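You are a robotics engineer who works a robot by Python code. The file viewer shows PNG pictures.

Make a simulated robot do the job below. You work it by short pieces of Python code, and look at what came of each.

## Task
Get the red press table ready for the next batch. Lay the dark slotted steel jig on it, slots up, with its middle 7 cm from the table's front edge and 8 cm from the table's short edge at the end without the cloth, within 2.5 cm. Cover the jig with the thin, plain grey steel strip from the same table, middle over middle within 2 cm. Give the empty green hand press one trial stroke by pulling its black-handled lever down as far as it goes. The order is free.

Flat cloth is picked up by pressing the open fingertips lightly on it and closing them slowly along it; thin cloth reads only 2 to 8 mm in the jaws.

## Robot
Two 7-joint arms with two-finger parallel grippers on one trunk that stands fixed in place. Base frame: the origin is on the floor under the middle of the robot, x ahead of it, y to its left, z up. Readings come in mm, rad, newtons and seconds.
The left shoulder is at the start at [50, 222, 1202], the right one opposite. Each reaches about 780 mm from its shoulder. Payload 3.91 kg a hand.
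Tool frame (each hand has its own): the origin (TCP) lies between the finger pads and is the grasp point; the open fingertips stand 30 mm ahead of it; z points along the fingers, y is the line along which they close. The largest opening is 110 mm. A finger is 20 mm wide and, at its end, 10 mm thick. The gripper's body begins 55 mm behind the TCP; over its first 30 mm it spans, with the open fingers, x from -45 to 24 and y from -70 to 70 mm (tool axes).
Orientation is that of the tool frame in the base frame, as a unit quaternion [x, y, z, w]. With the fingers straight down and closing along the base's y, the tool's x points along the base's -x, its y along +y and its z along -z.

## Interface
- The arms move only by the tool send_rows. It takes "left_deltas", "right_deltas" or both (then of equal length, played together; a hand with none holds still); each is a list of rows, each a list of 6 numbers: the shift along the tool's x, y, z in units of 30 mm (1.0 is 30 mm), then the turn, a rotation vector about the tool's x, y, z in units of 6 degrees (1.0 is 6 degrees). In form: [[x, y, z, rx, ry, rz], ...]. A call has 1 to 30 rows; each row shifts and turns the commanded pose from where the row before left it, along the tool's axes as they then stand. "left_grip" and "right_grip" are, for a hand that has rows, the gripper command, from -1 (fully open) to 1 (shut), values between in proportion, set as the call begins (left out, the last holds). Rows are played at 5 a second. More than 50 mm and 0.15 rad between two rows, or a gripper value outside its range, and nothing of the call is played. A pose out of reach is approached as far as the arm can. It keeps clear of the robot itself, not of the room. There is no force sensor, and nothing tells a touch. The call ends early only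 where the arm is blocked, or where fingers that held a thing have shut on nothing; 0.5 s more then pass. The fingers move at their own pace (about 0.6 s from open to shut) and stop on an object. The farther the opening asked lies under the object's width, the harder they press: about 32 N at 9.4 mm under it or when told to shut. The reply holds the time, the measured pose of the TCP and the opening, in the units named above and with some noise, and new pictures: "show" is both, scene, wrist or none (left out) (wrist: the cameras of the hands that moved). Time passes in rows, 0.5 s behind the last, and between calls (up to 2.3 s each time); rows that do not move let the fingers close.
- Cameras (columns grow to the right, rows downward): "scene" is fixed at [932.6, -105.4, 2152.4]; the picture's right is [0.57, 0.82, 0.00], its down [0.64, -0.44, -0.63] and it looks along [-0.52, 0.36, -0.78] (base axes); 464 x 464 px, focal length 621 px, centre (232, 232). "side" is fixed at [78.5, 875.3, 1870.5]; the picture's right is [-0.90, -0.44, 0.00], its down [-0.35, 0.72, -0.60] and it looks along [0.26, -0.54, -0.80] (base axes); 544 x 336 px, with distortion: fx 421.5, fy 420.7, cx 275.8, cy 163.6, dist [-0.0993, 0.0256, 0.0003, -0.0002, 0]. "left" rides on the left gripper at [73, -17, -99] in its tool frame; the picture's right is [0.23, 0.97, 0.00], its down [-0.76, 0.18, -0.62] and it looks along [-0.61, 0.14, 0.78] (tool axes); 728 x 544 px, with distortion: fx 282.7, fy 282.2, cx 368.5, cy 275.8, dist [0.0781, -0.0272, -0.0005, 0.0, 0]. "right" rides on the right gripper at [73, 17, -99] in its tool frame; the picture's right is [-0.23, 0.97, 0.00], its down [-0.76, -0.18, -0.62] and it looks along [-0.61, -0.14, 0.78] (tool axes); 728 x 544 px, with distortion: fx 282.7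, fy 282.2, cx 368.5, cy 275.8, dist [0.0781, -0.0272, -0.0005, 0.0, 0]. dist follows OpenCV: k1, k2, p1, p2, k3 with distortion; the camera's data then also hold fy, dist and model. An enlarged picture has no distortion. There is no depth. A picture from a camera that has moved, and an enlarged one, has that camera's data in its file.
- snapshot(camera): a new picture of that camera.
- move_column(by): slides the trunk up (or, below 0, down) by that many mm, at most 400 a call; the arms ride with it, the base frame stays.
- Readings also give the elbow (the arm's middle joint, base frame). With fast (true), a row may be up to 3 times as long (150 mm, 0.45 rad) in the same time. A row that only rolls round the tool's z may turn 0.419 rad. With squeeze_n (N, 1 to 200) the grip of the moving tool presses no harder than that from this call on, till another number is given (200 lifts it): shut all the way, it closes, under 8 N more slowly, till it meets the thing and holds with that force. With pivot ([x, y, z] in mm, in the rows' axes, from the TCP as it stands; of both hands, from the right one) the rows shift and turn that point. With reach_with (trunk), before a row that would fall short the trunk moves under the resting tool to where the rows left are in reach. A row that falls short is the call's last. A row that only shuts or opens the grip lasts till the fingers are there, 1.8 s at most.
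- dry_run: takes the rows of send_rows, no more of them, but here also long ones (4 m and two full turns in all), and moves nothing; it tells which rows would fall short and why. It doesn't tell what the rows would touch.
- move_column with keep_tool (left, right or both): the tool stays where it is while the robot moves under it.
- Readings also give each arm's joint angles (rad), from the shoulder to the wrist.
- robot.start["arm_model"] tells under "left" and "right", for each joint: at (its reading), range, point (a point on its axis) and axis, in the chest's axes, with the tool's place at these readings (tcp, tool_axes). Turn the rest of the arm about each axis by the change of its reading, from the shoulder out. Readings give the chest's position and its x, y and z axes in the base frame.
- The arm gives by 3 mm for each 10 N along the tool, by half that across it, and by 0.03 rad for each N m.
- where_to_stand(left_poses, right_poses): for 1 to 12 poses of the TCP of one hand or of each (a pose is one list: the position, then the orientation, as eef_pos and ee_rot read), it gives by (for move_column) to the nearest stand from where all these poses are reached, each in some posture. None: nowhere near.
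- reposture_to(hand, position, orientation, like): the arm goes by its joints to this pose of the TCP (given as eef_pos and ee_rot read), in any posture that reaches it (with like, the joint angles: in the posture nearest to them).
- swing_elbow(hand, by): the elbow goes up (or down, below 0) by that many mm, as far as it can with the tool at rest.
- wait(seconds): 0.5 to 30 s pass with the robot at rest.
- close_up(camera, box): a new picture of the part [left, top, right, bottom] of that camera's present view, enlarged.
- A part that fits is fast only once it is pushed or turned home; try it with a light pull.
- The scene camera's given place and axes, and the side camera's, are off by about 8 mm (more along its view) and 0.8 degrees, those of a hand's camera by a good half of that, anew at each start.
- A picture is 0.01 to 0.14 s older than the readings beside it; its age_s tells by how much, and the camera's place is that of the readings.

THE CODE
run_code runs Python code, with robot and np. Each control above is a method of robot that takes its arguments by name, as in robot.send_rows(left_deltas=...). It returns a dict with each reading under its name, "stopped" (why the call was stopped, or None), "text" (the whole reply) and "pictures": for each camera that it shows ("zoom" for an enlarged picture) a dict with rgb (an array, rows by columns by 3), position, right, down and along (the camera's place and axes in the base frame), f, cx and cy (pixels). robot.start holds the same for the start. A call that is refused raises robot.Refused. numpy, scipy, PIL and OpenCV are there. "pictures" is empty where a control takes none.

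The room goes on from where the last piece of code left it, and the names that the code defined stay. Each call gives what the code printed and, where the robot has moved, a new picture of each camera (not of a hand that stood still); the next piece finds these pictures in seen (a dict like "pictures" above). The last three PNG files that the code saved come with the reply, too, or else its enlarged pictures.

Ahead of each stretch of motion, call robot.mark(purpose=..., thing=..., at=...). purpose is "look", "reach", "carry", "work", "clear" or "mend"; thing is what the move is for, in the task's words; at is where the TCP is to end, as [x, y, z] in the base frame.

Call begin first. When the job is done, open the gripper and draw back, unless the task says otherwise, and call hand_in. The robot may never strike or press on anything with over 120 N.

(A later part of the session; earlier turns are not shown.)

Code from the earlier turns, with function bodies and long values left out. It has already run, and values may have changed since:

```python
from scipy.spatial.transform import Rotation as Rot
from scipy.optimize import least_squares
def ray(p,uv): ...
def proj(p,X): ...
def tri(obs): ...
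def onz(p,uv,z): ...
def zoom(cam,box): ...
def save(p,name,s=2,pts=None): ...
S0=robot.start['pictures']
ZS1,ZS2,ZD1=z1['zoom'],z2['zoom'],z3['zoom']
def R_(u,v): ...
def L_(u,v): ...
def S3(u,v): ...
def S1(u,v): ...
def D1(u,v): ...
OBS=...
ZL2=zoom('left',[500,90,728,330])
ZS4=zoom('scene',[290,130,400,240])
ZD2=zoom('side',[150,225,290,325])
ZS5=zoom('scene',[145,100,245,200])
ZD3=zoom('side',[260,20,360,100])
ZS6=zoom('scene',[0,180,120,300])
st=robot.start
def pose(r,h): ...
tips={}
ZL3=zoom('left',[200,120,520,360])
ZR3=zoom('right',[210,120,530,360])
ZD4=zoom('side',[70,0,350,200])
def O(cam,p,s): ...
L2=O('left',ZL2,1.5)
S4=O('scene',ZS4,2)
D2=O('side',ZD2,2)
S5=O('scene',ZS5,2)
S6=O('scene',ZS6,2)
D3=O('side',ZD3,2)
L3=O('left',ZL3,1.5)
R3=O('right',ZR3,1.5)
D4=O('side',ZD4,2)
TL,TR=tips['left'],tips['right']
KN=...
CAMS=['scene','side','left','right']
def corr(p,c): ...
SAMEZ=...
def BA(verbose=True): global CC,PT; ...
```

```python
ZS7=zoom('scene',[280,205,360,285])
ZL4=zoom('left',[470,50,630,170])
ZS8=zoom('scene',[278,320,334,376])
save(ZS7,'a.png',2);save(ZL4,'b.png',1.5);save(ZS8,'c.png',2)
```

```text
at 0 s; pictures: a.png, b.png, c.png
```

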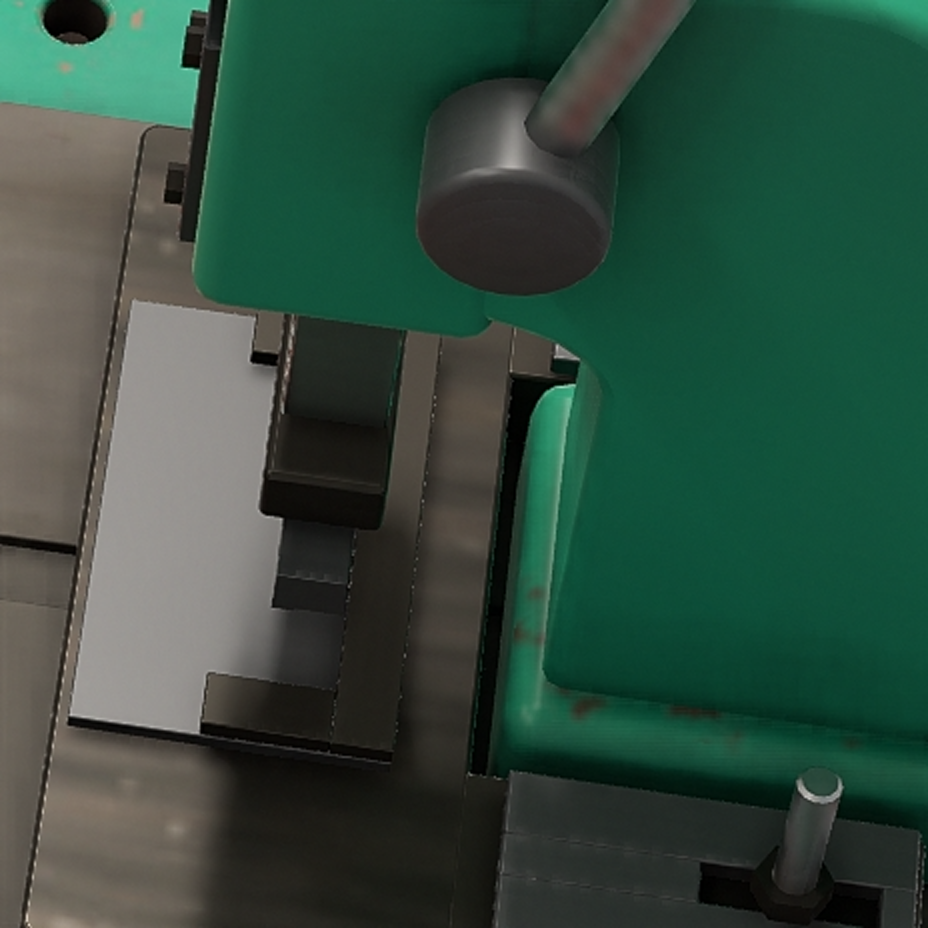

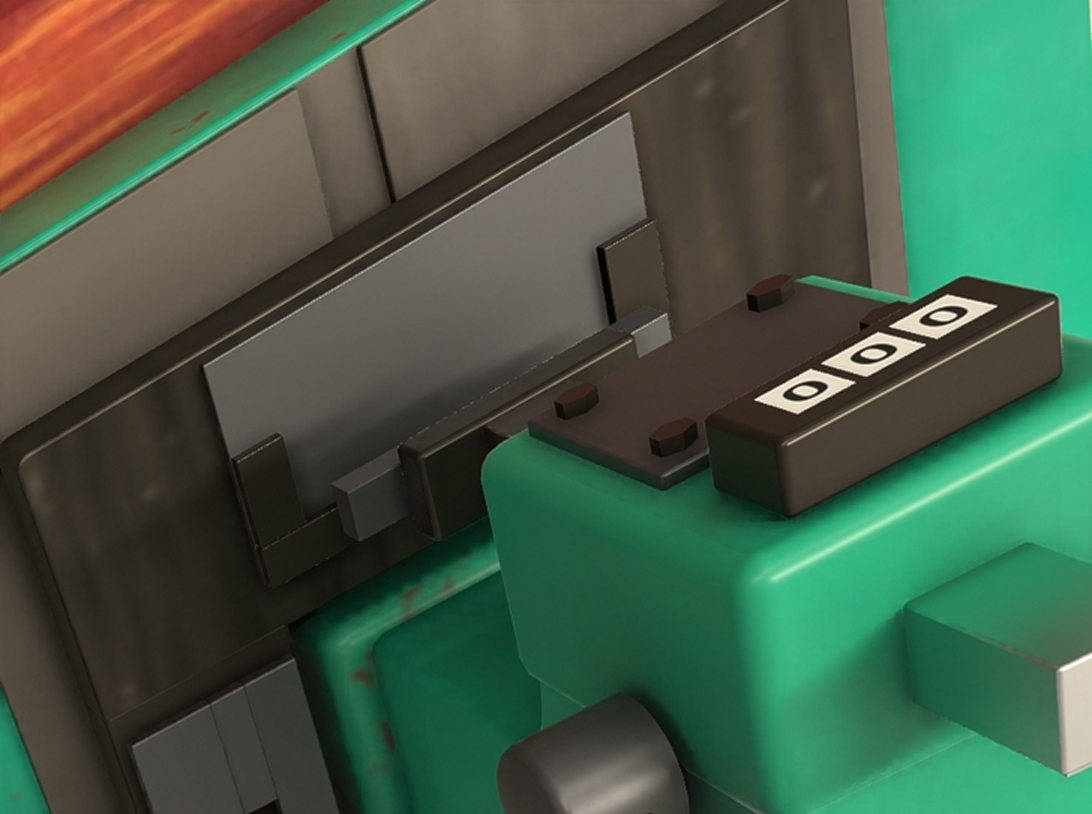

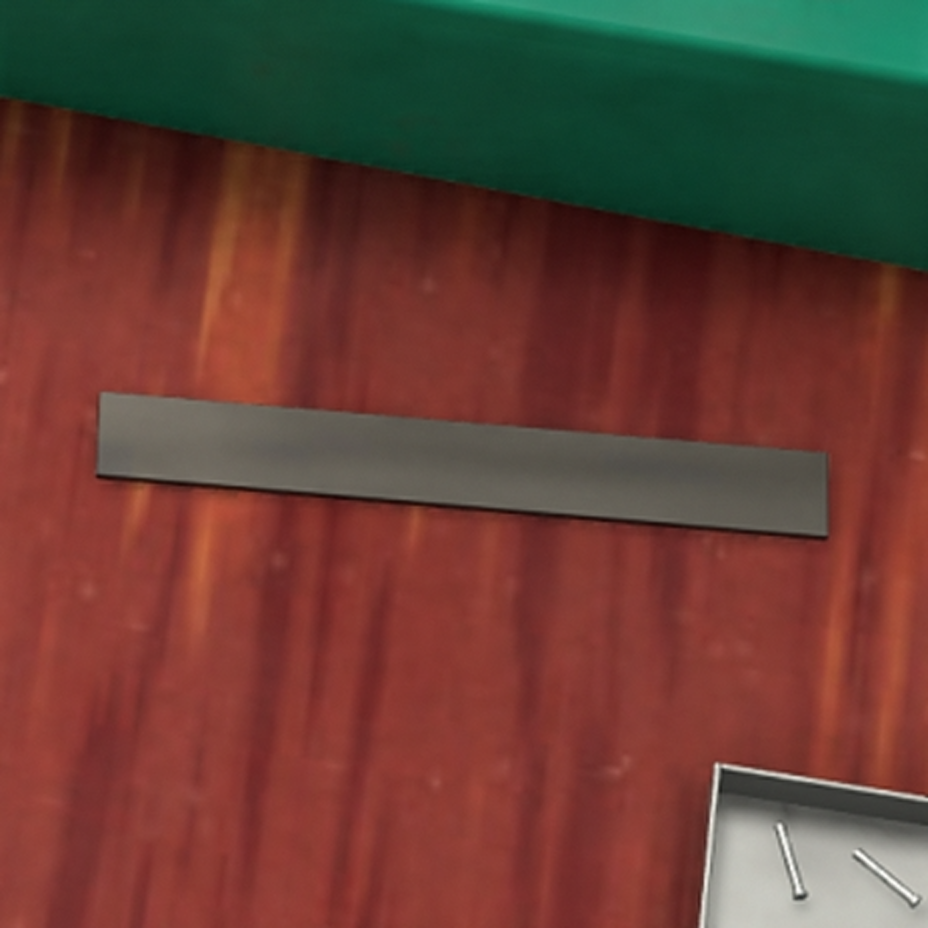

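```python
S7=O('scene',ZS7,2);L4=O('left',ZL4,1.5)
OBS.update({'punch_t':[S7(266,474),L4(416,455)],'punch_b':[S7(261,513),L4(400,446)],'bar_t':[S7(276,575),L4(346,492)],'bar_b':[S7(272,606),L4(331,484)],'pl':[S7(70,716),L4(205,367)],'pl2':[S7(133,299),L4(629,113)]})
BA(False)
print(CC)
def C(o): return corr(o[1],CC[o[0]]),o[2]
def onzc(o,z): return onz(*C(o),z)
ZT=PT['strip_fp'][2]-1.6
# table edges
for nm,oo in {'front':[L_(120,176),L_(365,0),D1(349,48),D1(464,333),S1(29,295),S1(91,0)],'short':[L_(115,202),L_(484,781),R_(90,442),R_(490,761),D1(335,42),D1(108,109)],'back':[L_(505,785),L_(1090,497),R_(515,757),R_(865,446),S3(823,780),S3(851,0)],
 'pressbase':[S1(135,134),S1(377,179),R_(524,103),R_(802,447)]}.items():
    print(nm,[onzc(o,ZT-1)[:2] for o in oo])
bv=np.array([1,1,0])/2**.5;av=np.array([-1,1,0])/2**.5;zv=np.array([0,0,1.])
TB=np.array([bv,av,zv])
for n in PT: print(n,TB@PT[n])
print('wall floor',TB@onzc(L_(328,604),0),TB@onzc(S1(432,300),0),TB@onzc(S1(418,440),0))
```

```text
{'scene': array([ 5.55 ,  3.512, 16.545, -0.01 ,  0.008,  0.004]), 'side': array([ 1.188, -3.21 , -0.986, -0.005,  0.004, -0.001]), 'left': array([ 4.345, -0.985, -2.271,  0.001,  0.011, -0.003]), 'right': array([-2.398, -0.765,  7.978, -0.003, -0.001,  0.   ])}
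front [array([386.255, 231.625]), array([292.998, 322.903]), array([381.472, 236.736]), array([ 69.022, 549.809]), array([384.494, 232.92 ]), array([112.686, 505.368])]
short [array([397.676, 231.113]), array([658.296, 490.106]), array([399.118, 231.534]), array([656.324, 488.41 ]), array([405.744, 236.481]), array([654.656, 486.322])]
back [array([658.064, 502.932]), array([419.406, 744.099]), array([657.114, 504.1  ]), array([501.874, 659.609]), array([655.45 , 506.385]), array([476.087, 685.249])]
pressbase [array([292.566, 438.64 ]), array([491.323, 624.419]), array([295.556, 439.889]), array([494.252, 624.963])]
strip_fp [591.923  49.982 720.319]
strip_fe [592.528  36.493 720.266]
strip_bp [702.782  59.302 720.389]
strip_be [703.952  45.549 720.395]
tray_fp [690.312   0.817 727.299]
tray_bp [759.096   0.292 727.301]
tray_be [758.827 -98.491 727.418]
tray_fe [690.032 -98.303 727.377]
jig_fp [791.184  -2.912 726.431]
jig_bp [807.89   -3.197 726.801]
jig_be [808.187 -94.898 726.825]
jig_fe [790.87  -94.746 726.541]
tab_fe [ 437.198 -117.546  716.13 ]
tab_be [ 820.057 -117.494  716.691]
hole [542.934 117.812 765.4  ]
bolt [767.999 129.59  815.345]
lev_end [ 728.577  238.321 1263.416]
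hub [645.331 225.357 999.927]
ram_fc [ 607.125  306.33  1097.541]
ram_bc [ 629.527  305.692 1098.87 ]
ram_be [ 629.631  282.557 1099.351]
ram_fe [ 606.862  283.082 1098.425]
vbolt [ 725.951 -360.055  819.466]
vknob [ 559.202 -350.834  845.684]
vknob2 [ 555.812 -500.283  850.95 ]
cab [ 569.972 -320.385  796.071]
plate [ 623.288 -623.157  805.579]
bolt2 [732.283 211.46  843.784]
punch_t [604.322 264.889 856.811]
punch_b [605.182 265.975 842.126]
bar_t [610.009 249.753 840.948]
bar_b [610.239 249.911 829.093]
pl [568.965 233.666 798.933]
pl2 [568.81  356.052 799.788]
wall floor [ 969.838 -315.894    0.   ] [984.998 308.72    0.   ] [969.466  83.37    0.   ]
at 0 s; pictures: none, as the robot has not moved
```

```python
def az(o1,o2,z):
    d=onzc(o2,z)-onzc(o1,z);return np.degrees(np.arctan2(d[1],d[0]))%90
print([round(az(*q),1) for q in [(D2(835,365),D2(480,488),1050),(D2(664,430),D2(725,660),1050),(L4(785,445),L4(1056,297),1040),(S4(335,412),S4(318,590),1050),(S4(108,572),S4(310,597),1050),(L2(545,156),L2(730,58),1050),(D2(892,237),D2(292,427),765),(L4(0,262),L4(415,5),765)]])
AZ=np.radians(43.0)
pb=np.array([np.cos(AZ),np.sin(AZ),0]);pa=np.array([-np.sin(AZ),np.cos(AZ),0])
PIV=PT['hub']+pa*((PT['lev_end']-PT['hub'])@pa)
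v=PT['lev_end']-PIV;TH0=np.degrees(np.arctan2(-v@pb,v[2]));print(PIV,np.linalg.norm(v),TH0)
def ldir(th): t=np.radians(th);return -pb*np.sin(t)+zv*np.cos(t)
for p,c,n,s in((ZL2,'left','a.png',1.5),(ZS4,'scene','b.png',2),(ZD2,'side','c.png',2)):
    pts=[PIV+ldir(TH0)*r for r in(20,100,190,230,276)]+[PT['hub']+20*ldir(t) for t in range(0,360,30)]
    pts+=[PIV+ldir(TH0)*r+12*(np.cos(t)*pa+np.sin(t)*ldir(TH0+90)) for r in (200,260) for t in np.arange(0,6.28,.785)]
    save(p,n,s,[proj(corr(p,CC[c]),X) for X in pts])
AM=robot.start['arm_model']['left']
Q0=np.array(AM['at']);QR=np.array(AM['range']);JP=np.array(AM['point']);JA=np.array(AM['axis']);JA/=np.linalg.norm(JA,axis=1)[:,None]
def fk(q,chest=(0,0,1202)):
    Rm=np.eye(3);t=np.zeros(3);pts=[];axs=[]
    Rs=Rot.from_rotvec(JA*(np.array(q)-Q0)[:,None]).as_matrix()
    for i in range(7):
        pts.append(Rm@JP[i]+t+chest);axs.append(Rm@JA[i])
        t=t+Rm@(JP[i]-Rs[i]@JP[i]);Rm=Rm@Rs[i]
    return Rm@np.array(AM['tcp'])+t+chest,Rm@np.array(AM['tool_axes']).T,np.array(pts),np.array(axs)
print(fk(st['left_joint angles'],st['chest position'])[:2])
print(np.linalg.norm(JP[3]-JP[1]),np.linalg.norm(JP[5]-JP[3]))
```

```text
[np.float64(45.7), np.float64(43.4), np.float64(45.6), np.float64(45.5), np.float64(45.7), np.float64(45.7), np.float64(44.6), np.float64(44.2)]
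[286.149 627.27  999.927] 276.17529529245076 -17.433639028687182
(array([ 277.875,  293.466, 1398.023]), array([[-1.   , -0.001, -0.002],
       [-0.001,  1.   ,  0.001],
       [ 0.002,  0.001, -1.   ]]))
298.29584308199804 288.7457532155235
at 0 s; pictures: a.png, b.png, c.png
```

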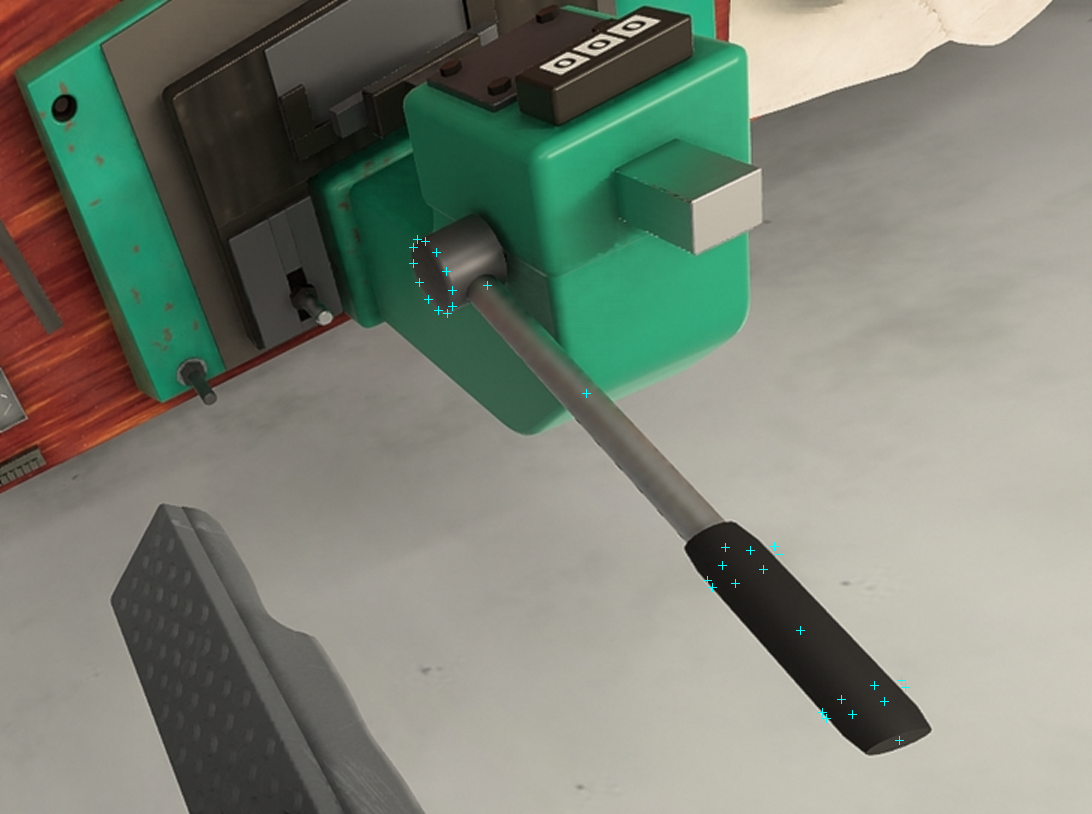

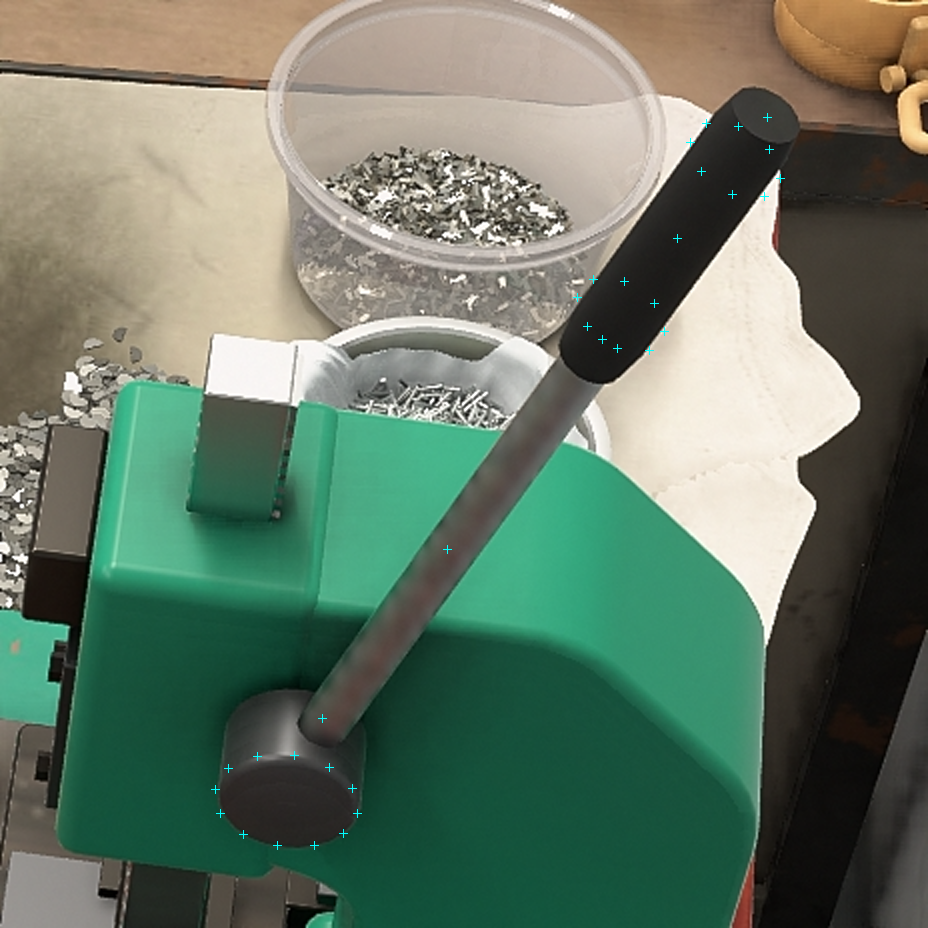

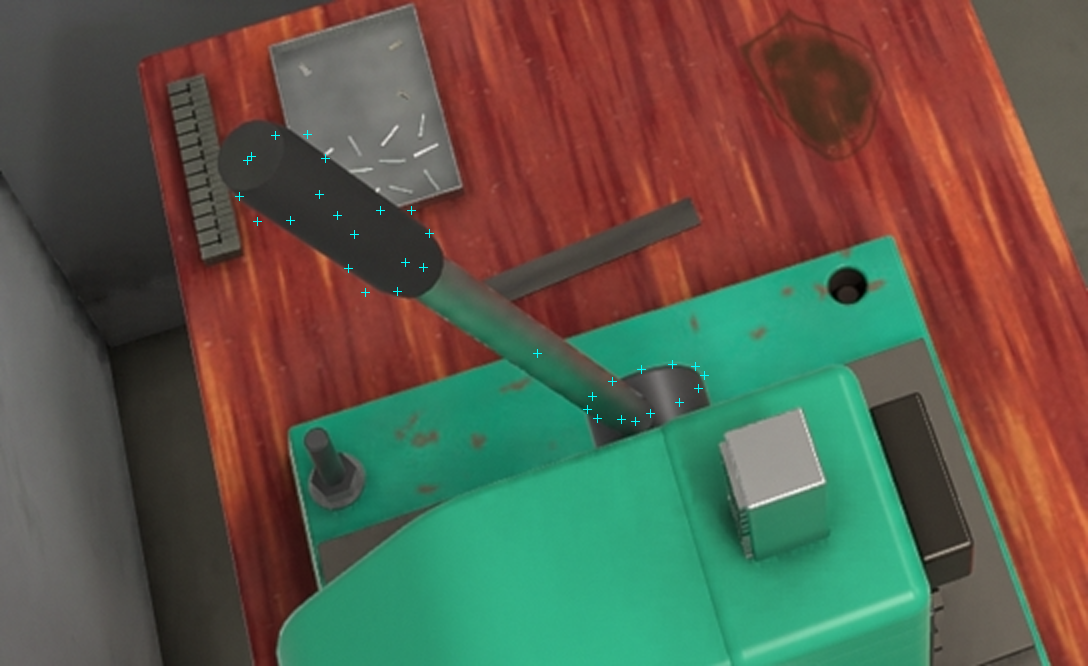

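```python
AZ=np.radians(45.1)
pb=np.array([np.cos(AZ),np.sin(AZ),0]);pa=np.array([-np.sin(AZ),np.cos(AZ),0])
PIV=PT['hub']+pa*((PT['lev_end']-PT['hub'])@pa)+0.5*pb-0.5*zv
v=PT['lev_end']-PIV;TH0=np.degrees(np.arctan2(-v@pb,v[2]));print(PIV,np.linalg.norm(v),TH0)
def lev_pose(th,phi,beta,flip=1,r=228):
    er,et=ldir(th),ldir(th+90);ph,be=np.radians([phi,beta])
    h=np.cos(ph)*pa+np.sin(ph)*et
    z=np.cos(be)*h-np.sin(be)*er
    x=flip*(np.sin(be)*h+np.cos(be)*er)
    return PIV+r*er,np.array([x,np.cross(z,x),z]).T
QM=QR.mean(1);QH=(QR[:,1]-QR[:,0])/2
def ik(P,Rm,q,chest=(0,0,1202),it=30,null=0.05):
    q=np.array(q,float);chest=np.array(chest,float)
    for k in range(it):
        p,R1,pts,axs=fk(q,chest)
        e=np.concatenate([(P-p)/300,Rot.from_matrix(Rm@R1.T).as_rotvec()])
        J=np.vstack([np.cross(axs,p-pts).T/300,axs.T])
        Ji=J.T@np.linalg.inv(J@J.T+1e-4*np.eye(6))
        u=(q-QM)/QH
        dq=Ji@e+(np.eye(7)-Ji@J)@(-null*u**5*(k<it-3))
        m=np.abs(dq).max()
        if m>.3:dq*=.3/m
        q=np.clip(q+dq,QR[:,0],QR[:,1])
    p,R1,pts,axs=fk(q,chest)
    return q,np.linalg.norm(P-p)+300*Rot.from_matrix(Rm@R1.T).magnitude(),pts
def interp(A,B,s):
    return A[0]+(B[0]-A[0])*s, A[1]@Rot.from_rotvec(s*Rot.from_matrix(A[1].T@B[1]).as_rotvec()).as_matrix()
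P0=pose(st,'left')
for phi,beta in [(0,0),(0,15),(0,30),(20,0),(20,20),(-20,0),(-20,20),(-20,40),(-45,30),(-45,50),(-90,60),(-90,72)]:
    G=lev_pose(TH0,phi,beta);q=Q0.copy()
    for s in np.linspace(0,1,12): q,e,_=ik(*interp(P0,G,s),q,it=10,null=.3)
    out=[]
    for th in np.linspace(TH0,112.5,14):
        q,e,pts=ik(*lev_pose(th,phi,beta),q,it=12,null=.3);out.append((th,q,e,pts))
    print('phi,beta',phi,beta,'turn',round(np.degrees(Rot.from_matrix(P0[1].T@G[1]).magnitude())),'maxerr',round(max(o[2] for o in out),1),'margin',np.min([np.minimum(o[1]-QR[:,0],QR[:,1]-o[1]) for o in out],0))
    for o in (out[0],out[6],out[11]): print('   ',round(o[0]),o[1],o[3][3].round())
```

```text
[288.239 625.073 999.427] 276.66004265241185 -17.407684941694296
phi,beta 0 0 turn 106 maxerr 450.7 margin [0.    0.    2.216 0.227 1.238 0.026 0.   ]
    -17 [-0.893  2.536 -0.265  1.057 -1.625  1.763 -3.002] [ 250.  396. 1339.]
    43 [-0.421  2.541 -0.334  2.164 -1.492  1.975 -2.688] [ 166.  396. 1415.]
    93 [-1.152  2.411  0.003  2.131 -1.412  1.781 -1.22 ] [ 261.  421. 1274.]
phi,beta 0 15 turn 93 maxerr 482.1 margin [0.    0.014 2.207 0.043 1.242 0.128 0.   ]
    -17 [-0.846  2.446 -0.097  0.92  -1.585  1.826 -3.002] [ 233.  414. 1338.]
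    43 [-0.188  2.513 -0.358  2.305 -1.62   1.879 -2.757] [ 112.  403. 1431.]
    93 [-1.152  2.463  0.018  2.266 -1.592  1.817 -1.081] [ 270.  409. 1278.]
phi,beta 0 30 turn 81 maxerr 512.4 margin [0.    0.    2.125 0.    0.979 0.11  0.   ]
    -17 [-0.851  2.367  0.093  0.745 -1.555  1.897 -3.002] [ 224.  429. 1328.]
    43 [ 0.092  2.49  -0.436  2.426 -1.741  1.761 -2.874] [  47.  410. 1434.]
    93 [-1.152  2.511  0.007  2.39  -1.776  1.896 -0.918] [ 278.  398. 1282.]
phi,beta 20 0 turn 103 maxerr 659.6 margin [0.    0.074 2.212 0.072 1.158 0.    0.   ]
    -17 [-1.152  2.484  0.083  0.106 -1.364  2.007 -3.002] [ 274.  403. 1280.]
    43 [-0.301  2.474 -0.348  1.988 -1.293  1.977 -2.796] [ 136.  412. 1416.]
    93 [-0.835  2.264 -0.136  2.305 -1.582  1.651 -1.293] [ 203.  453. 1314.]
phi,beta 20 20 turn 84 maxerr 618.9 margin [0.    0.092 2.143 0.    0.959 0.    0.   ]
    -17 [-1.152  2.463  0.279  0.035 -1.232  2.007 -3.002] [ 273.  405. 1280.]
    43 [ 0.016  2.436 -0.385  2.167 -1.439  1.853 -2.831] [  65.  421. 1424.]
    93 [-0.989  2.32  -0.105  2.484 -1.89   1.728 -1.037] [ 229.  442. 1296.]
phi,beta -20 0 turn 111 maxerr 427.6 margin [0.    0.    2.106 0.181 1.013 0.    0.   ]
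    -17 [-0.655  2.566 -0.419  1.44  -1.7    1.451 -3.002] [ 214.  391. 1385.]
    43 [-0.571  2.566 -0.355  2.32  -1.703  2.007 -2.536] [ 199.  390. 1399.]
    93 [-1.152  2.515  0.007  1.974 -1.263  1.925 -1.193] [ 278.  397. 1282.]
phi,beta -20 20 turn 97 maxerr 480.9 margin [0.    0.    2.115 0.    0.935 0.008 0.   ]
    -17 [-0.504  2.435 -0.205  1.28  -1.615  1.569 -3.002] [ 175.  418. 1389.]
    43 [-0.245  2.566 -0.424  2.513 -1.927  1.866 -2.703] [ 127.  391. 1435.]
    93 [-1.152  2.566  0.019  2.16  -1.476  1.967 -1.06 ] [ 286.  384. 1285.]
phi,beta -20 40 turn 84 maxerr 544.0 margin [0.    0.    1.935 0.    0.608 0.    0.   ]
    -17 [-0.509  2.258  0.083  1.027 -1.564  1.75  -3.002] [ 160.  451. 1358.]
    43 [ 0.227  2.566 -0.614  2.513 -2.118  1.613 -3.002] [  11.  394. 1443.]
    93 [-1.152  2.566 -0.002  2.324 -1.709  2.007 -0.902] [ 286.  384. 1285.]
phi,beta -45 30 turn 105 maxerr 562.7 margin [0.    0.    1.827 0.    0.314 0.    0.   ]
    -17 [-0.113  2.347 -0.307  1.482 -1.608  1.304 -3.002] [  92.  439. 1403.]
    43 [-0.232  2.566 -0.739  2.513 -2.549  1.85  -2.733] [ 120.  396. 1434.]
    93 [-1.152  2.566 -0.017  2.059 -1.429  2.007 -1.108] [ 286.  385. 1285.]
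phi,beta -45 50 turn 98 maxerr 646.9 margin [0.    0.    1.542 0.    0.    0.    0.   ]
    -17 [-0.21   2.099  0.102  1.149 -1.567  1.664 -3.002] [ 101.  478. 1346.]
    43 [ 0.267  2.566 -1.003  2.513 -2.75   1.298 -3.002] [  -3.  398. 1437.]
    93 [-1.152  2.566 -0.032  2.238 -1.665  2.007 -1.012] [ 286.  385. 1285.]
phi,beta -90 60 turn 135 maxerr 1069.2 margin [0.    0.412 0.    0.    0.    0.    0.   ]
    -17 [-0.102  1.807  0.491  1.02  -1.571  1.779 -3.002] [  76.  509. 1279.]
    43 [-1.152  0.463  1.996  2.461 -1.631  1.089 -3.002] [-189.  372. 1105.]
    93 [ 0.95   0.361 -2.566  2.283 -1.278  2.007 -1.492] [ 270.  317. 1024.]
phi,beta -90 72 turn 135 maxerr 511.2 margin [0.649 0.    0.    0.    0.    0.161 2.229]
    -17 [-0.503  2.047  0.465  0.611 -1.257  1.847  0.098] [ 135.  483. 1320.]
    43 [ 2.05   2.566 -1.308  2.513 -2.035  1.364  0.666] [-165.  401. 1096.]
    93 [ 1.716  2.566 -2.566  2.253 -1.884 -1.536 -0.719] [-189.  393. 1150.]
at 0 s; pictures: none, as the robot has not moved
```

```python
for phi,beta in [(0,0),(0,15),(0,30),(20,0),(20,20),(-20,0),(-20,20),(-20,40)]:
    G=lev_pose(TH0,phi,beta,-1);q=np.array([-.7,2.4,-.2,1.1,-1.6,1.7,-.2])
    q,e,_=ik(*G,q,it=40,null=.3)
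    out=[]
    for th in np.linspace(TH0,112.5,14):
        q,e,pts=ik(*lev_pose(th,phi,beta,-1),q,it=15,null=.3);out.append((th,q,e,pts))
    print('phi,beta',phi,beta,'turn',round(np.degrees(Rot.from_matrix(P0[1].T@G[1]).magnitude())),'err',[round(o[2]) for o in out],'margin',np.min([np.minimum(o[1]-QR[:,0],QR[:,1]-o[1]) for o in out],0))
    for o in (out[0],out[6],out[11]): print('   ',round(o[0]),o[1],o[3][3].round())
rng=np.random.default_rng(0)
def sols(P,Rm,chest=(0,0,1202),n=40):
    S=[]
    for k in range(n):
        q,e,pts=ik(P,Rm,rng.uniform(QR[:,0],QR[:,1]),chest,it=35,null=0.0)
        if e<1 and all(np.abs(q-s[0]).max()>.3 for s in S):S.append((q,pts[3]))
    return sorted(S,key=lambda s:(s[0][5]>0,s[0][0]))
for th in(TH0,45,90,110):
    print(th)
    for q,e in sols(*lev_pose(th,0,10,-1)): print('  ',q,e.round())
```

```text
phi,beta 0 0 turn 137 err [0, 0, 0, 0, 0, 0, 0, 0, 0, 0, 0, 25, 112, 186] margin [0.    0.001 2.218 0.227 1.12  0.032 0.769]
    -17 [-0.881  2.469 -0.154  1.047 -1.742  1.835 -1.374] [ 241.  410. 1334.]
    43 [-0.425  2.55  -0.337  2.164 -1.487  1.965  0.453] [ 168.  394. 1416.]
    93 [-1.152  2.415  0.     2.131 -1.41   1.777  1.921] [ 261.  420. 1274.]
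phi,beta 0 15 turn 135 err [0, 0, 0, 0, 0, 0, 0, 0, 0, 0, 0, 65, 160, 240] margin [0.    0.013 2.209 0.043 1.238 0.118 0.62 ]
    -17 [-0.857  2.454 -0.111  0.904 -1.564  1.822 -1.473] [ 236.  413. 1337.]
    43 [-0.184  2.505 -0.357  2.305 -1.623  1.887  0.384] [ 111.  405. 1430.]
    93 [-1.152  2.462  0.018  2.266 -1.592  1.817  2.061] [ 270.  409. 1278.]
phi,beta 0 30 turn 133 err [0, 0, 0, 0, 0, 0, 0, 33, 78, 68, 10, 120, 221, 299] margin [0.    0.    2.124 0.    0.977 0.103 0.462]
    -17 [-0.866  2.437 -0.091  0.718 -1.36   1.83  -1.589] [ 235.  416. 1333.]
    43 [ 0.113  2.455 -0.433  2.426 -1.756  1.8    0.26 ] [  43.  417. 1427.]
    93 [-1.152  2.503  0.01   2.391 -1.779  1.904  2.222] [ 277.  399. 1281.]
phi,beta 20 0 turn 152 err [115, 5, 5, 9, 1, 0, 0, 0, 0, 0, 0, 0, 0, 73] margin [0.    0.    2.197 0.18  1.154 0.    0.712]
    -17 [-1.152  2.481 -0.21   0.373 -1.518  2.004 -1.686] [ 270.  408. 1279.]
    43 [-0.321  2.517 -0.368  1.988 -1.27   1.932  0.331] [ 142.  402. 1421.]
    93 [-0.834  2.263 -0.136  2.305 -1.582  1.652  1.849] [ 202.  453. 1314.]
phi,beta 20 20 turn 151 err [161, 583, 705, 855, 1019, 1184, 1341, 1211, 741, 709, 544, 331, 319, 371] margin [0.    0.    0.555 0.    1.051 0.    0.   ]
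    -17 [-1.152  2.452 -0.124  0.043 -1.316  2.007 -1.81 ] [ 266.  413. 1277.]
    43 [-1.152  2.566  0.917  0.035 -0.237  2.007 -3.002] [ 291.  371. 1296.]
    93 [-1.049  2.566 -0.169  2.487 -1.811  1.482 -3.002] [ 275.  387. 1309.]
phi,beta -20 0 turn 123 err [0, 0, 0, 0, 0, 4, 20, 14, 1, 0, 76, 151, 218, 279] margin [0.    0.    2.174 0.181 0.859 0.    0.825]
    -17 [-0.544  2.394 -0.187  1.448 -1.979  1.676 -1.273] [ 178.  427. 1377.]
    43 [-0.57   2.566 -0.355  2.32  -1.703  2.007  0.605] [ 199.  390. 1399.]
    93 [-1.152  2.519  0.004  1.974 -1.26   1.921  1.947] [ 279.  396. 1282.]
phi,beta -20 20 turn 117 err [0, 0, 0, 0, 0, 0, 1, 29, 14, 0, 101, 190, 264, 330] margin [0.    0.    2.135 0.    0.894 0.008 0.7  ]
    -17 [-0.494  2.36  -0.109  1.272 -1.716  1.649 -1.473] [ 167.  433. 1377.]
    43 [-0.22   2.522 -0.42   2.513 -1.947  1.912  0.42 ] [ 120.  402. 1430.]
    93 [-1.152  2.566  0.019  2.16  -1.476  1.967  2.082] [ 286.  384. 1285.]
phi,beta -20 40 turn 114 err [0, 0, 0, 0, 0, 0, 81, 161, 154, 76, 140, 242, 324, 393] margin [0.    0.    1.917 0.    0.583 0.    0.56 ]
    -17 [-0.521  2.34  -0.062  1.011 -1.413  1.671 -1.685] [ 170.  437. 1371.]
    43 [ 0.344  2.444 -0.634  2.513 -2.161  1.751  0.048] [  -9.  423. 1415.]
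    93 [-1.152  2.566 -0.002  2.325 -1.709  2.007  2.24 ] [ 286.  384. 1285.]
-17.407684941694296
   [ 1.325  0.299  0.914  0.956 -2.25  -1.462  0.827] [ 324.  325. 1146.]
   [ 1.459  0.224  1.175  0.956 -2.561 -1.359  0.943] [ 335.  306. 1178.]
   [ 1.594  0.187  1.419  0.956 -2.862 -1.3    1.075] [ 339.  297. 1212.]
   [ 1.893  0.221  1.951  0.957  2.75  -1.317  1.39 ] [ 324.  306. 1286.]
   [ 2.156  0.416  2.508  0.956  2.079 -1.535  1.636] [ 282.  353. 1336.]
   [ 1.204  0.416  0.634  0.956  1.215  1.609 -2.398] [ 305.  353. 1121.]
   [ 1.464  0.222  1.186  0.956  0.567  1.356 -2.194] [ 335.  306. 1179.]
   [ 1.684  0.181  1.578  0.956  0.08   1.284 -1.973] [ 337.  295. 1234.]
45
   [ 0.227  0.428  0.402  2.288 -1.527 -2.007  1.252] [128. 353. 945.]
   [ 0.383  0.126  0.526  2.288 -1.67  -1.661  1.262] [176. 270. 936.]
   [ 0.689 -0.27   0.8    2.288 -1.908 -1.159  1.374] [245. 157. 986.]
   [ 2.243 -0.323  2.284  2.289  2.198 -0.808 -2.986] [ 283.  142. 1370.]
   [-0.309  2.566 -0.354  2.288 -1.551  1.858  0.498] [ 143.  390. 1430.]
   [ 0.227  0.428  0.401  2.288  1.615  2.007 -1.889] [128. 353. 945.]
   [ 0.623 -0.205  0.74   2.288  1.283  1.249 -1.799] [234. 175. 972.]
90
   [-0.365  0.12   0.279  2.251 -1.519 -2.007  2.756] [-37. 263. 920.]
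   [-0.115 -0.401  0.622  2.251 -1.783 -1.415  2.804] [ 34. 117. 923.]
   [-0.365  0.12   0.279  2.251  1.622  2.007 -0.385] [-37. 263. 920.]
   [-0.115 -0.401  0.621  2.251  1.358  1.416 -0.338] [ 34. 117. 923.]
   [ 1.61  -0.394  2.528  2.251 -0.76   0.713  1.475] [ 330.  119. 1196.]
110
   [-0.359  0.121  0.245  1.934 -1.457 -2.007 -2.866] [-35. 263. 919.]
   [ 1.313 -0.361  2.469  1.934 -0.542  0.819  1.721] [ 319.  129. 1115.]
at 0 s; pictures: none, as the robot has not moved
```

```python
def to_rows(A,poses):
    rows=[]
    for B in poses:
        rows.append(np.concatenate([A[1].T@(B[0]-A[0])/30,np.degrees(Rot.from_matrix(A[1].T@B[1]).as_rotvec())/6]).tolist());A=B
    return rows
def back(G,d): return G[0]-G[1][:,2]*d,G[1]
CMD=(np.array([277.3,292.7,1397.4]),np.diag([-1.,1,-1]))
def dry(poses,A=None):
    return robot.dry_run(left_deltas=to_rows(A or CMD,poses))
for ph0,ph1,be,r in [(0,0,0,225),(8,8,0,220),(12,12,0,215),(0,30,0,225),(-15,30,10,225)]:
    G=lev_pose(TH0,ph0,be,-1,r)
    ths=np.linspace(TH0,112.5,14)
    ps=[back(G,70)]+[lev_pose(t,ph0+(ph1-ph0)*i/13,be,-1,r) for i,t in enumerate(ths)]
    d=dry(ps);print(ph0,ph1,be,r,d['text'])
print(d.keys())
```

```text
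0 0 0 225 left hand would fall short: row 13, 14, 15 (row 13: joint 1 at its end (1 is at the shoulder); short by 7.0 mm and 0.017 rad; another posture of the arm reaches the last pose; with reach_with the robot looks for a place from which the rows are in reach)
8 8 0 220 left hand would fall short: row 1, 14, 15 (row 1: joint 1, 2, 6 at its end (1 is at the shoulder); short by 7.0 mm and 0.052 rad; the last pose is in reach with the trunk moved by -50.0 mm; with reach_with the robot looks for a place from which the rows are in reach)
12 12 0 215 left hand would fall short: row 1, 2, 14, 15 (row 1: joint 2, 6 at its end (1 is at the shoulder); short by 63.0 mm and 0.401 rad; the last pose is in reach with the trunk moved by -50.0 mm; with reach_with the robot looks for a place from which the rows are in reach)
0 30 0 225 every row is in reach
-15 30 10 225 left hand would fall short: row 15 (row 15: joint 1 at its end (1 is at the shoulder); short by 18.0 mm and 0.087 rad; another posture of the arm reaches the last pose; with reach_with the robot looks for a place from which the rows are in reach)
dict_keys(['stopped', 'text', 'left hand would fall short', 'pictures'])
at 0 s; pictures: scene, side
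```

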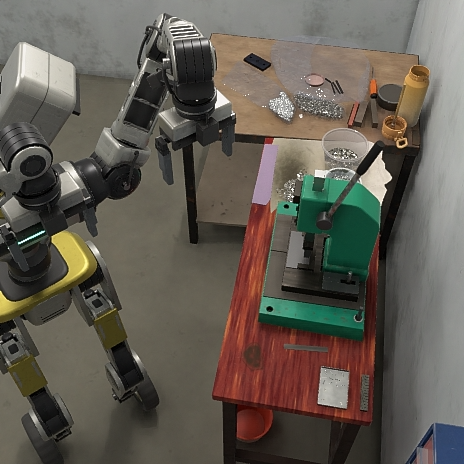

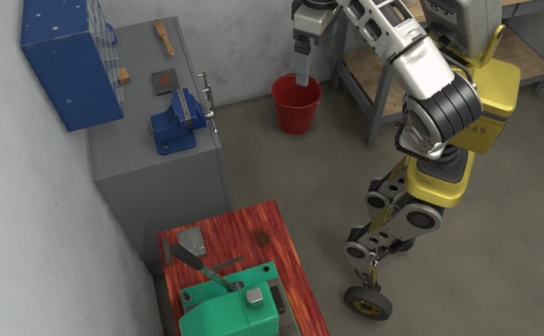

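```python
from scipy.optimize import minimize
def best(P,Rm,q,ch):
    chest=np.array([0,0,1202+ch],float)
    def eq(x):
        p,R1,_,_=fk(x[:7],chest);return np.concatenate([(P-p)/300,Rot.from_matrix(Rm@R1.T).as_rotvec()])
    def jeq(x):
        p,R1,pts,axs=fk(x[:7],chest);return np.hstack([-np.vstack([np.cross(axs,p-pts).T/300,axs.T]),np.zeros((6,1))])
    A=np.vstack([np.hstack([np.eye(7),-np.ones((7,1))]),np.hstack([-np.eye(7),-np.ones((7,1))])]);b=np.concatenate([-QR[:,0],QR[:,1]])
    s=minimize(lambda x:-x[7],np.append(q,0),jac=lambda x:-np.eye(8)[7],constraints=[{'type':'eq','fun':eq,'jac':jeq},{'type':'ineq','fun':lambda x:A@x+b,'jac':lambda x:A}],bounds=[(a-1.2,a+1.2) for a in q]+[(-1,1)],method='SLSQP',options={'maxiter':40})
    return s.x[:7],(s.x[7] if np.abs(eq(s.x)).max()<2e-3 else -9)
for ch in(-100,-180,-250,-320):
  for phi,be,r in[(0,0,225),(-15,0,225),(-30,0,225),(0,-15,225),(-15,-15,225),(-15,10,215)]:
    q=np.array([-.3,2.4,-.2,1.1,-1.6,1.7,-1.2]);ms=[]
    q,m=best(*back(lev_pose(TH0,phi,be,-1,r),60),q,ch);ms.append(m)
    for th in np.linspace(TH0,112.5,8):
        q,m=best(*lev_pose(th,phi,be,-1,r),q,ch);ms.append(m)
    print(ch,phi,be,np.round(ms,2),q.round(2))
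JC=np.mean([PT['jig_'+k] for k in('fp','fe','bp','be')],0);SC=np.mean([PT['strip_'+k] for k in('fp','fe','bp','be')],0)
def down_R(yaz,lean=0):
    y=np.array([np.cos(np.radians(yaz)),np.sin(np.radians(yaz)),0]);z=-zv;x=np.cross(y,z)
    l=np.radians(lean);z2=z*np.cos(l)-x*np.sin(l)
    return np.array([np.cross(y,z2),y,z2]).T
for ch in(-180,-250,-320,-380,-440):
  for lean in(20,28,35,45):
    Rm=down_R(135,lean);P=np.array([JC[0],JC[1],ZT+1+10*np.sin(np.radians(lean))])-30*Rm[:,2]
    W=P-190*Rm[:,2]
    q,m=best(P,Rm,np.array([-.9,2.3,.8,.7,0,1.3,-2]),ch)
    q2,m2=best(P,Rm,np.array([1.9,.6,2.3,.7,.8,-1.3,1]),ch)
    print(ch,lean,round(np.linalg.norm(W-[50,222,1202+ch])),round(m,2),q.round(2),round(m2,2),q2.round(2))
```

```text
-100 0 0 [ 0.02  0.1   0.01 -0.05 -0.08 -0.06  0.03  0.12  0.09] [-1.06  2.3  -0.01  2.13 -1.48  1.92  2.19]
-100 -15 0 [ 0.09  0.18  0.08 -0.01 -0.09 -0.09 -0.03  0.05 -0.11] [-1.26  2.4   0.    1.96 -1.31  1.98  2.18]
-100 -30 0 [ 0.18  0.29  0.17  0.03 -0.09 -0.13 -0.08 -0.05 -0.28] [-1.43  2.44  0.    1.79 -1.19  2.1   2.17]
-100 0 -15 [ 0.01  0.1  -0.02 -0.11 -0.14 -0.1   0.01  0.13  0.2 ] [-0.95  2.32 -0.1   2.03 -1.3   1.8   2.06]
-100 -15 -15 [ 0.08  0.17  0.04 -0.08 -0.15 -0.13 -0.04  0.07 -0.  ] [-1.15  2.29  0.    1.87 -1.21  1.99  2.14]
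-100 -15 10 [ 0.09  0.18  0.12  0.04 -0.03 -0.05 -0.02  0.03 -0.16] [-1.31  2.44  0.    2.   -1.42  2.02  2.2 ]
-180 0 0 [ 0.02  0.09 -0.01 -0.09 -0.15 -0.15 -0.09  0.01  0.11] [-0.69  2.46 -0.23  2.29 -1.41  1.9   2.05]
-180 -15 0 [ 0.07  0.17  0.07 -0.04 -0.13 -0.17 -0.13 -0.04  0.04] [-0.92  2.52 -0.22  2.15 -1.28  1.96  2.08]
-180 -30 0 [ 0.16  0.27  0.17  0.04 -0.1  -0.2  -0.17 -0.08 -0.02] [-1.12  2.58 -0.26  2.01 -1.15  2.02  2.08]
-180 0 -15 [ 0.02  0.1  -0.03 -0.14 -0.2  -0.2  -0.12  0.01  0.14] [-0.6   2.43 -0.28  2.16 -1.25  1.87  1.93]
-180 -15 -15 [ 0.08  0.18  0.04 -0.1  -0.2  -0.22 -0.15 -0.03  0.07] [-0.83  2.49 -0.28  2.03 -1.13  1.93  2.  ]
-180 -15 10 [ 0.06  0.15  0.08  0.01 -0.07 -0.12 -0.11 -0.04  0.02] [-0.97  2.55 -0.22  2.21 -1.39  1.99  2.1 ]
-250 0 0 [-9.   -9.   -0.01 -0.11 -0.18 -0.21 -0.19 -0.09  0.02] [-0.37  2.55 -0.32  2.36 -1.4   1.99  1.85]
-250 -15 0 [ 0.07  0.17  0.07 -0.04 -0.14 -0.21 -0.22 -0.14 -0.03] [-0.62  2.6  -0.34  2.26 -1.31  2.04  1.93]
-250 -30 0 [ 0.15  0.26  0.18  0.06 -0.08 -0.22 -0.26 -0.17 -0.08] [-0.83  2.64 -0.39  2.15 -1.21  2.09  1.97]
-250 0 -15 [ 0.05  0.14 -0.01 -0.14 -0.23 -0.27 -0.22 -0.1   0.03] [-0.33  2.53 -0.36  2.21 -1.23  1.98  1.77]
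-250 -15 -15 [ 0.1   0.21  0.07 -0.08 -0.21 -0.28 -0.25 -0.14 -0.02] [-0.56  2.58 -0.39  2.12 -1.15  2.02  1.86]
-250 -15 10 [ 0.05  0.14  0.07 -0.01 -0.08 -0.15 -0.18 -0.13 -0.05] [-0.65  2.62 -0.33  2.33 -1.44  2.06  1.94]
-320 0 0 [-9.   -9.    0.03 -0.1  -0.19 -0.24 -0.25 -0.19 -0.08] [-0.11  2.65 -0.35  2.37 -1.43  2.09  1.59]
-320 -15 0 [-9.   -9.    0.09 -0.02 -0.13 -0.22 -0.27 -0.23 -0.13] [-0.34  2.69 -0.41  2.31 -1.38  2.14  1.7 ]
-320 -30 0 [ 0.13  0.2   0.19  0.09 -0.03 -0.19 -0.3  -0.27 -0.16] [-0.56  2.73 -0.49  2.24 -1.32  2.17  1.78]
-320 0 -15 [ 0.    0.07  0.05 -0.11 -0.23 -0.3  -0.3  -0.21 -0.08] [-0.12  2.65 -0.39  2.19 -1.25  2.09  1.55]
-320 -15 -15 [ 0.14  0.17  0.12 -0.04 -0.18 -0.29 -0.32 -0.25 -0.12] [-0.33  2.69 -0.45  2.14 -1.21  2.13  1.66]
-320 -15 10 [-9.   -9.   -0.2  -0.01 -0.08 -0.16 -0.21 -0.21 -0.13] [-0.34  2.7  -0.41  2.39 -1.53  2.14  1.69]
-180 20 566 -9 [-1.68  2.66  0.3  -0.5  -0.36  2.2  -3.18] -9 [ 2.12  0.89  3.5   1.4   2.   -0.75  1.11]
-180 28 542 -0.12 [-1.27  2.64  0.    0.93 -0.58  0.49 -2.42] -9 [ 1.88  0.74  3.5   0.97  2.   -0.65  0.97]
-180 35 523 -0.08 [-1.23  2.63  0.    1.08 -1.05  0.36 -1.97] -0.63 [ 1.91  0.54  3.2   1.08  2.   -0.39  1.22]
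-180 45 503 -9 [-0.83  2.46 -0.04  1.64 -1.2   0.1  -1.8 ] -0.39 [ 1.91  0.37  2.96  1.22  1.26 -0.24  2.2 ]
-250 20 559 -9 [-1.6   2.8   1.07 -0.5  -1.2   1.92 -3.06] -9 [ 2.24  0.88  3.5   1.37  2.   -0.89  1.04]
-250 28 533 -9 [-1.51  2.7   0.24 -0.5  -0.49  2.18 -3.11] -9 [ 2.03  0.72  3.5   1.01  2.   -0.75  0.92]
-250 35 512 0.03 [-1.04  2.54  0.12  1.16 -1.2   0.54 -1.99] -0.65 [ 2.11  0.58  3.22  1.16  2.   -0.51  1.13]
-250 45 488 -9 [-0.88  2.72 -0.25  1.47 -1.2   0.1  -1.76] -0.18 [ 2.07  0.23  2.74  1.32  1.96 -0.1   1.63]
-320 20 561 -9 [-1.6   2.78 -0.4  -0.5   0.31  1.86 -3.05] -9 [ 2.36  0.87  3.5   1.34  2.   -1.03  1.  ]
-320 28 533 0.16 [-1.    2.41  0.43  1.   -1.18  0.92 -2.28] -9 [ 2.19  0.73  3.5   1.06  2.   -0.89  0.9 ]
-320 35 511 -9 [-1.37  2.75  0.47 -0.5  -0.87  2.09 -3.  ] -0.71 [ 2.26  0.62  3.28  1.17  2.   -0.67  1.03]
-320 45 483 -0.21 [-0.85  2.77 -0.22  1.35 -1.2   0.32 -1.75] -0.32 [ 2.28  0.35  2.89  1.35  2.   -0.3   1.37]
-380 20 569 -0.4 [-1.55  2.62 -0.25 -0.36  0.14  1.61 -2.81] -9 [ 2.45  0.85  3.5   1.31  2.   -1.15  0.96]
-380 28 541 0.16 [-0.93  2.41  0.52  0.94 -1.2   1.07 -2.35] -9 [ 2.35  0.79  3.5   1.1   2.   -1.05  0.88]
-380 35 517 0.1 [-0.8   2.47  0.27  1.12 -1.2   0.86 -2.19] -0.79 [ 2.35  0.65  3.36  1.12  2.   -0.83  0.94]
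-380 45 487 -0.11 [-0.71  2.68 -0.09  1.32 -1.2   0.51 -1.91] -0.45 [ 2.42  0.44  3.01  1.33  2.   -0.49  1.2 ]
-440 20 583 0.02 [-1.12  2.55  0.87  0.36 -1.2   1.46 -2.67] -9 [ 2.5   0.79  3.5   1.21  2.   -1.28  0.92]
-440 28 555 -9 [-1.51  2.54 -0.4  -0.5   0.23  1.81 -2.85] -9 [ 2.45  0.78  3.5   1.08  2.   -1.16  0.84]
-440 35 530 0.11 [-0.75  2.46  0.38  1.02 -1.2   1.02 -2.29] -0.89 [ 2.4   0.65  3.46  1.02  2.   -0.99  0.84]
-440 45 498 -0.04 [-0.62  2.6   0.04  1.26 -1.2   0.71 -2.06] -0.57 [ 2.52  0.51  3.13  1.26  2.   -0.68  1.06]
at 0 s; pictures: none, as the robot has not moved
```

```python
for ch in(0,-50):
  for phi,be,r in[(0,0,225),(0,10,220),(0,18,215),(-8,12,215),(4,10,210)]:
    q=np.array([-.7,2.4,-.2,1.1,-1.6,1.7,-1.2]);ms=[]
    q,m=best(*back(lev_pose(TH0,phi,be,-1,r),50),q,ch);ms.append(m)
    for th in np.linspace(TH0,112.5,14):
        q,m=best(*lev_pose(th,phi,be,-1,r),q,ch);ms.append(m)
    print(ch,phi,be,np.round(ms,2))
def bez(pts,s):
    pts=[np.array(p,float) for p in pts]
    while len(pts)>1: pts=[a+(b-a)*s for a,b in zip(pts,pts[1:])]
    return pts[0]
def path(fn,step=35,ang=0.125,ease=True,nmin=3):
    ss=np.linspace(0,1,201);Ps=[fn(s) for s in ss]
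    d=[max(np.linalg.norm(b[0]-a[0])/step,Rot.from_matrix(a[1].T@b[1]).magnitude()/ang,1e-9) for a,b in zip(Ps,Ps[1:])]
    c=np.concatenate([[0],np.cumsum(d)])
    n=max(nmin,int(np.ceil(c[-1]+(1.6 if ease else 0))))
    w=np.ones(n)
    if ease:
        w[0]=w[-1]=.4
        if n>3:w[1]=w[-2]=.8
    u=np.cumsum(w)/w.sum()
    return [fn(np.interp(x*c[-1],c,ss)) for x in u]
def curve(A,B,via=(),r0=0,r1=1,**k):
    def fn(s): return bez([A[0],*via,B[0]],s),interp(A,B,np.clip((s-r0)/(r1-r0),0,1))[1]
    return path(fn,**k)
BETA,RG=10,220
def phi_of(th): return np.interp(th,[65,112.5],[0,35])
def LP(th): return lev_pose(th,phi_of(th),BETA,-1,RG)
G=LP(TH0)
Gp=lev_pose(TH0,-12,BETA,-1,RG);PRE=back(Gp,75)
app=curve(CMD,PRE,via=[PRE[0]-60*pa-60*pb+20*zv])
print(len(app),PRE[0],G[0])
print(dry(app+[G]+[LP(t) for t in np.linspace(0,112,29-len(app))])['text'])
q=Q0.copy()
for p in app+[G]:
    q,e,pts=ik(*p,q,it=10,null=.1);print(round(e,1),q.round(2),pts[3].round(),pts[5].round(),p[0].round())
```

```text
0 0 0 [ 0.06  0.13  0.1   0.07  0.04  0.02  0.02  0.03  0.06  0.1   0.13  0.15 -0.05 -0.21 -0.35]
0 0 10 [ 0.07  0.15  0.13  0.11  0.09  0.08  0.07  0.08  0.09  0.12  0.14  0.14 -0.09 -0.26 -0.41]
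0 0 18 [ 0.08  0.16  0.15  0.14  0.13  0.12  0.12  0.12  0.11  0.05  0.06  0.12 -0.12 -0.31 -0.46]
0 -8 12 [ 0.12  0.2   0.18  0.15  0.12  0.1   0.08  0.07  0.08  0.09  0.1   0.   -0.2  -0.36 -0.5 ]
0 4 10 [ 0.05  0.13  0.11  0.1   0.09  0.08  0.09  0.1   0.12  0.14  0.17  0.19 -0.01 -0.19 -0.35]
-50 0 0 [ 0.04  0.11  0.07  0.03  0.   -0.02 -0.03 -0.03 -0.    0.03  0.08  0.12  0.16  0.01 -0.15]
-50 0 10 [ 0.05  0.12  0.09  0.07  0.05  0.03  0.02  0.02  0.03  0.06  0.06  0.1   0.14 -0.05 -0.22]
-50 0 18 [ 0.05  0.12  0.11  0.1   0.08  0.07  0.06  0.06  0.07  0.01 -0.02  0.02  0.12 -0.1  -0.27]
-50 -8 12 [ 0.09  0.17  0.14  0.11  0.08  0.06  0.04  0.02  0.02  0.04  0.06  0.08  0.03 -0.16 -0.31]
-50 4 10 [ 0.03  0.1   0.08  0.06  0.04  0.03  0.03  0.04  0.06  0.08  0.1   0.12  0.16  0.04 -0.14]
20 [ 378.28   613.077 1226.373] [ 334.698  671.693 1209.351]
every row is in reach
11.3 [ 0.06  2.45  0.6   1.53 -0.61  2.01 -2.65] [  51.  403. 1440.] [ 280.  297. 1581.] [ 282.  303. 1391.]
5.8 [ 0.06  2.42  0.59  1.57 -0.71  2.01 -2.61] [  53.  411. 1433.] [ 285.  304. 1567.] [ 290.  323. 1378.]
0.0 [ 0.06  2.39  0.55  1.62 -0.83  1.99 -2.57] [  54.  418. 1427.] [ 293.  313. 1550.] [ 300.  347. 1363.]
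0.0 [ 0.07  2.37  0.49  1.65 -0.94  1.96 -2.53] [  53.  422. 1424.] [ 301.  321. 1532.] [ 309.  370. 1349.]
0.0 [ 0.07  2.37  0.43  1.69 -1.03  1.91 -2.49] [  53.  423. 1422.] [ 310.  328. 1514.] [ 318.  392. 1335.]
0.0 [ 0.06  2.38  0.36  1.71 -1.12  1.87 -2.43] [  54.  423. 1422.] [ 320.  335. 1495.] [ 326.  414. 1323.]
0.0 [ 0.05  2.38  0.31  1.73 -1.21  1.83 -2.36] [  58.  423. 1423.] [ 330.  341. 1476.] [ 334.  434. 1310.]
0.0 [ 0.02  2.39  0.26  1.74 -1.29  1.8  -2.29] [  64.  422. 1423.] [ 341.  348. 1457.] [ 341.  454. 1299.]
0.0 [-0.01  2.4   0.21  1.75 -1.37  1.77 -2.2 ] [  73.  421. 1424.] [ 353.  355. 1438.] [ 347.  473. 1289.]
0.0 [-0.06  2.41  0.18  1.74 -1.44  1.75 -2.11] [  83.  419. 1423.] [ 366.  362. 1419.] [ 353.  491. 1279.]
0.0 [-0.12  2.41  0.15  1.73 -1.51  1.74 -2.02] [  95.  418. 1422.] [ 379.  370. 1400.] [ 358.  508. 1270.]
0.0 [-0.18  2.42  0.13  1.7  -1.57  1.74 -1.92] [ 109.  417. 1420.] [ 393.  378. 1381.] [ 363.  524. 1262.]
0.0 [-0.25  2.43  0.11  1.66 -1.62  1.75 -1.83] [ 124.  415. 1417.] [ 407.  387. 1363.] [ 367.  539. 1255.]
0.0 [-0.32  2.44  0.09  1.61 -1.66  1.76 -1.74] [ 140.  413. 1413.] [ 420.  398. 1345.] [ 370.  553. 1248.]
0.0 [-0.39  2.45  0.08  1.56 -1.69  1.77 -1.65] [ 157.  411. 1407.] [ 434.  408. 1328.] [ 373.  566. 1242.]
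0.0 [-0.47  2.46  0.07  1.49 -1.71  1.79 -1.57] [ 173.  408. 1400.] [ 448.  420. 1312.] [ 375.  579. 1237.]
0.0 [-0.55  2.47  0.06  1.41 -1.72  1.81 -1.5 ] [ 190.  405. 1391.] [ 461.  433. 1297.] [ 377.  591. 1233.]
0.0 [-0.63  2.49  0.05  1.32 -1.72  1.83 -1.43] [ 206.  403. 1381.] [ 474.  447. 1284.] [ 378.  601. 1230.]
0.0 [-0.7   2.5   0.04  1.24 -1.71  1.85 -1.38] [ 219.  400. 1372.] [ 484.  459. 1274.] [ 378.  609. 1227.]
0.0 [-0.73  2.5   0.03  1.2  -1.71  1.86 -1.36] [ 225.  399. 1367.] [ 489.  465. 1269.] [ 378.  613. 1226.]
0.0 [-0.86  2.43 -0.07  0.98 -1.68  1.85 -1.41] [ 232.  419. 1333.] [ 474.  547. 1241.] [ 335.  672. 1209.]
at 0 s; pictures: scene, side
```

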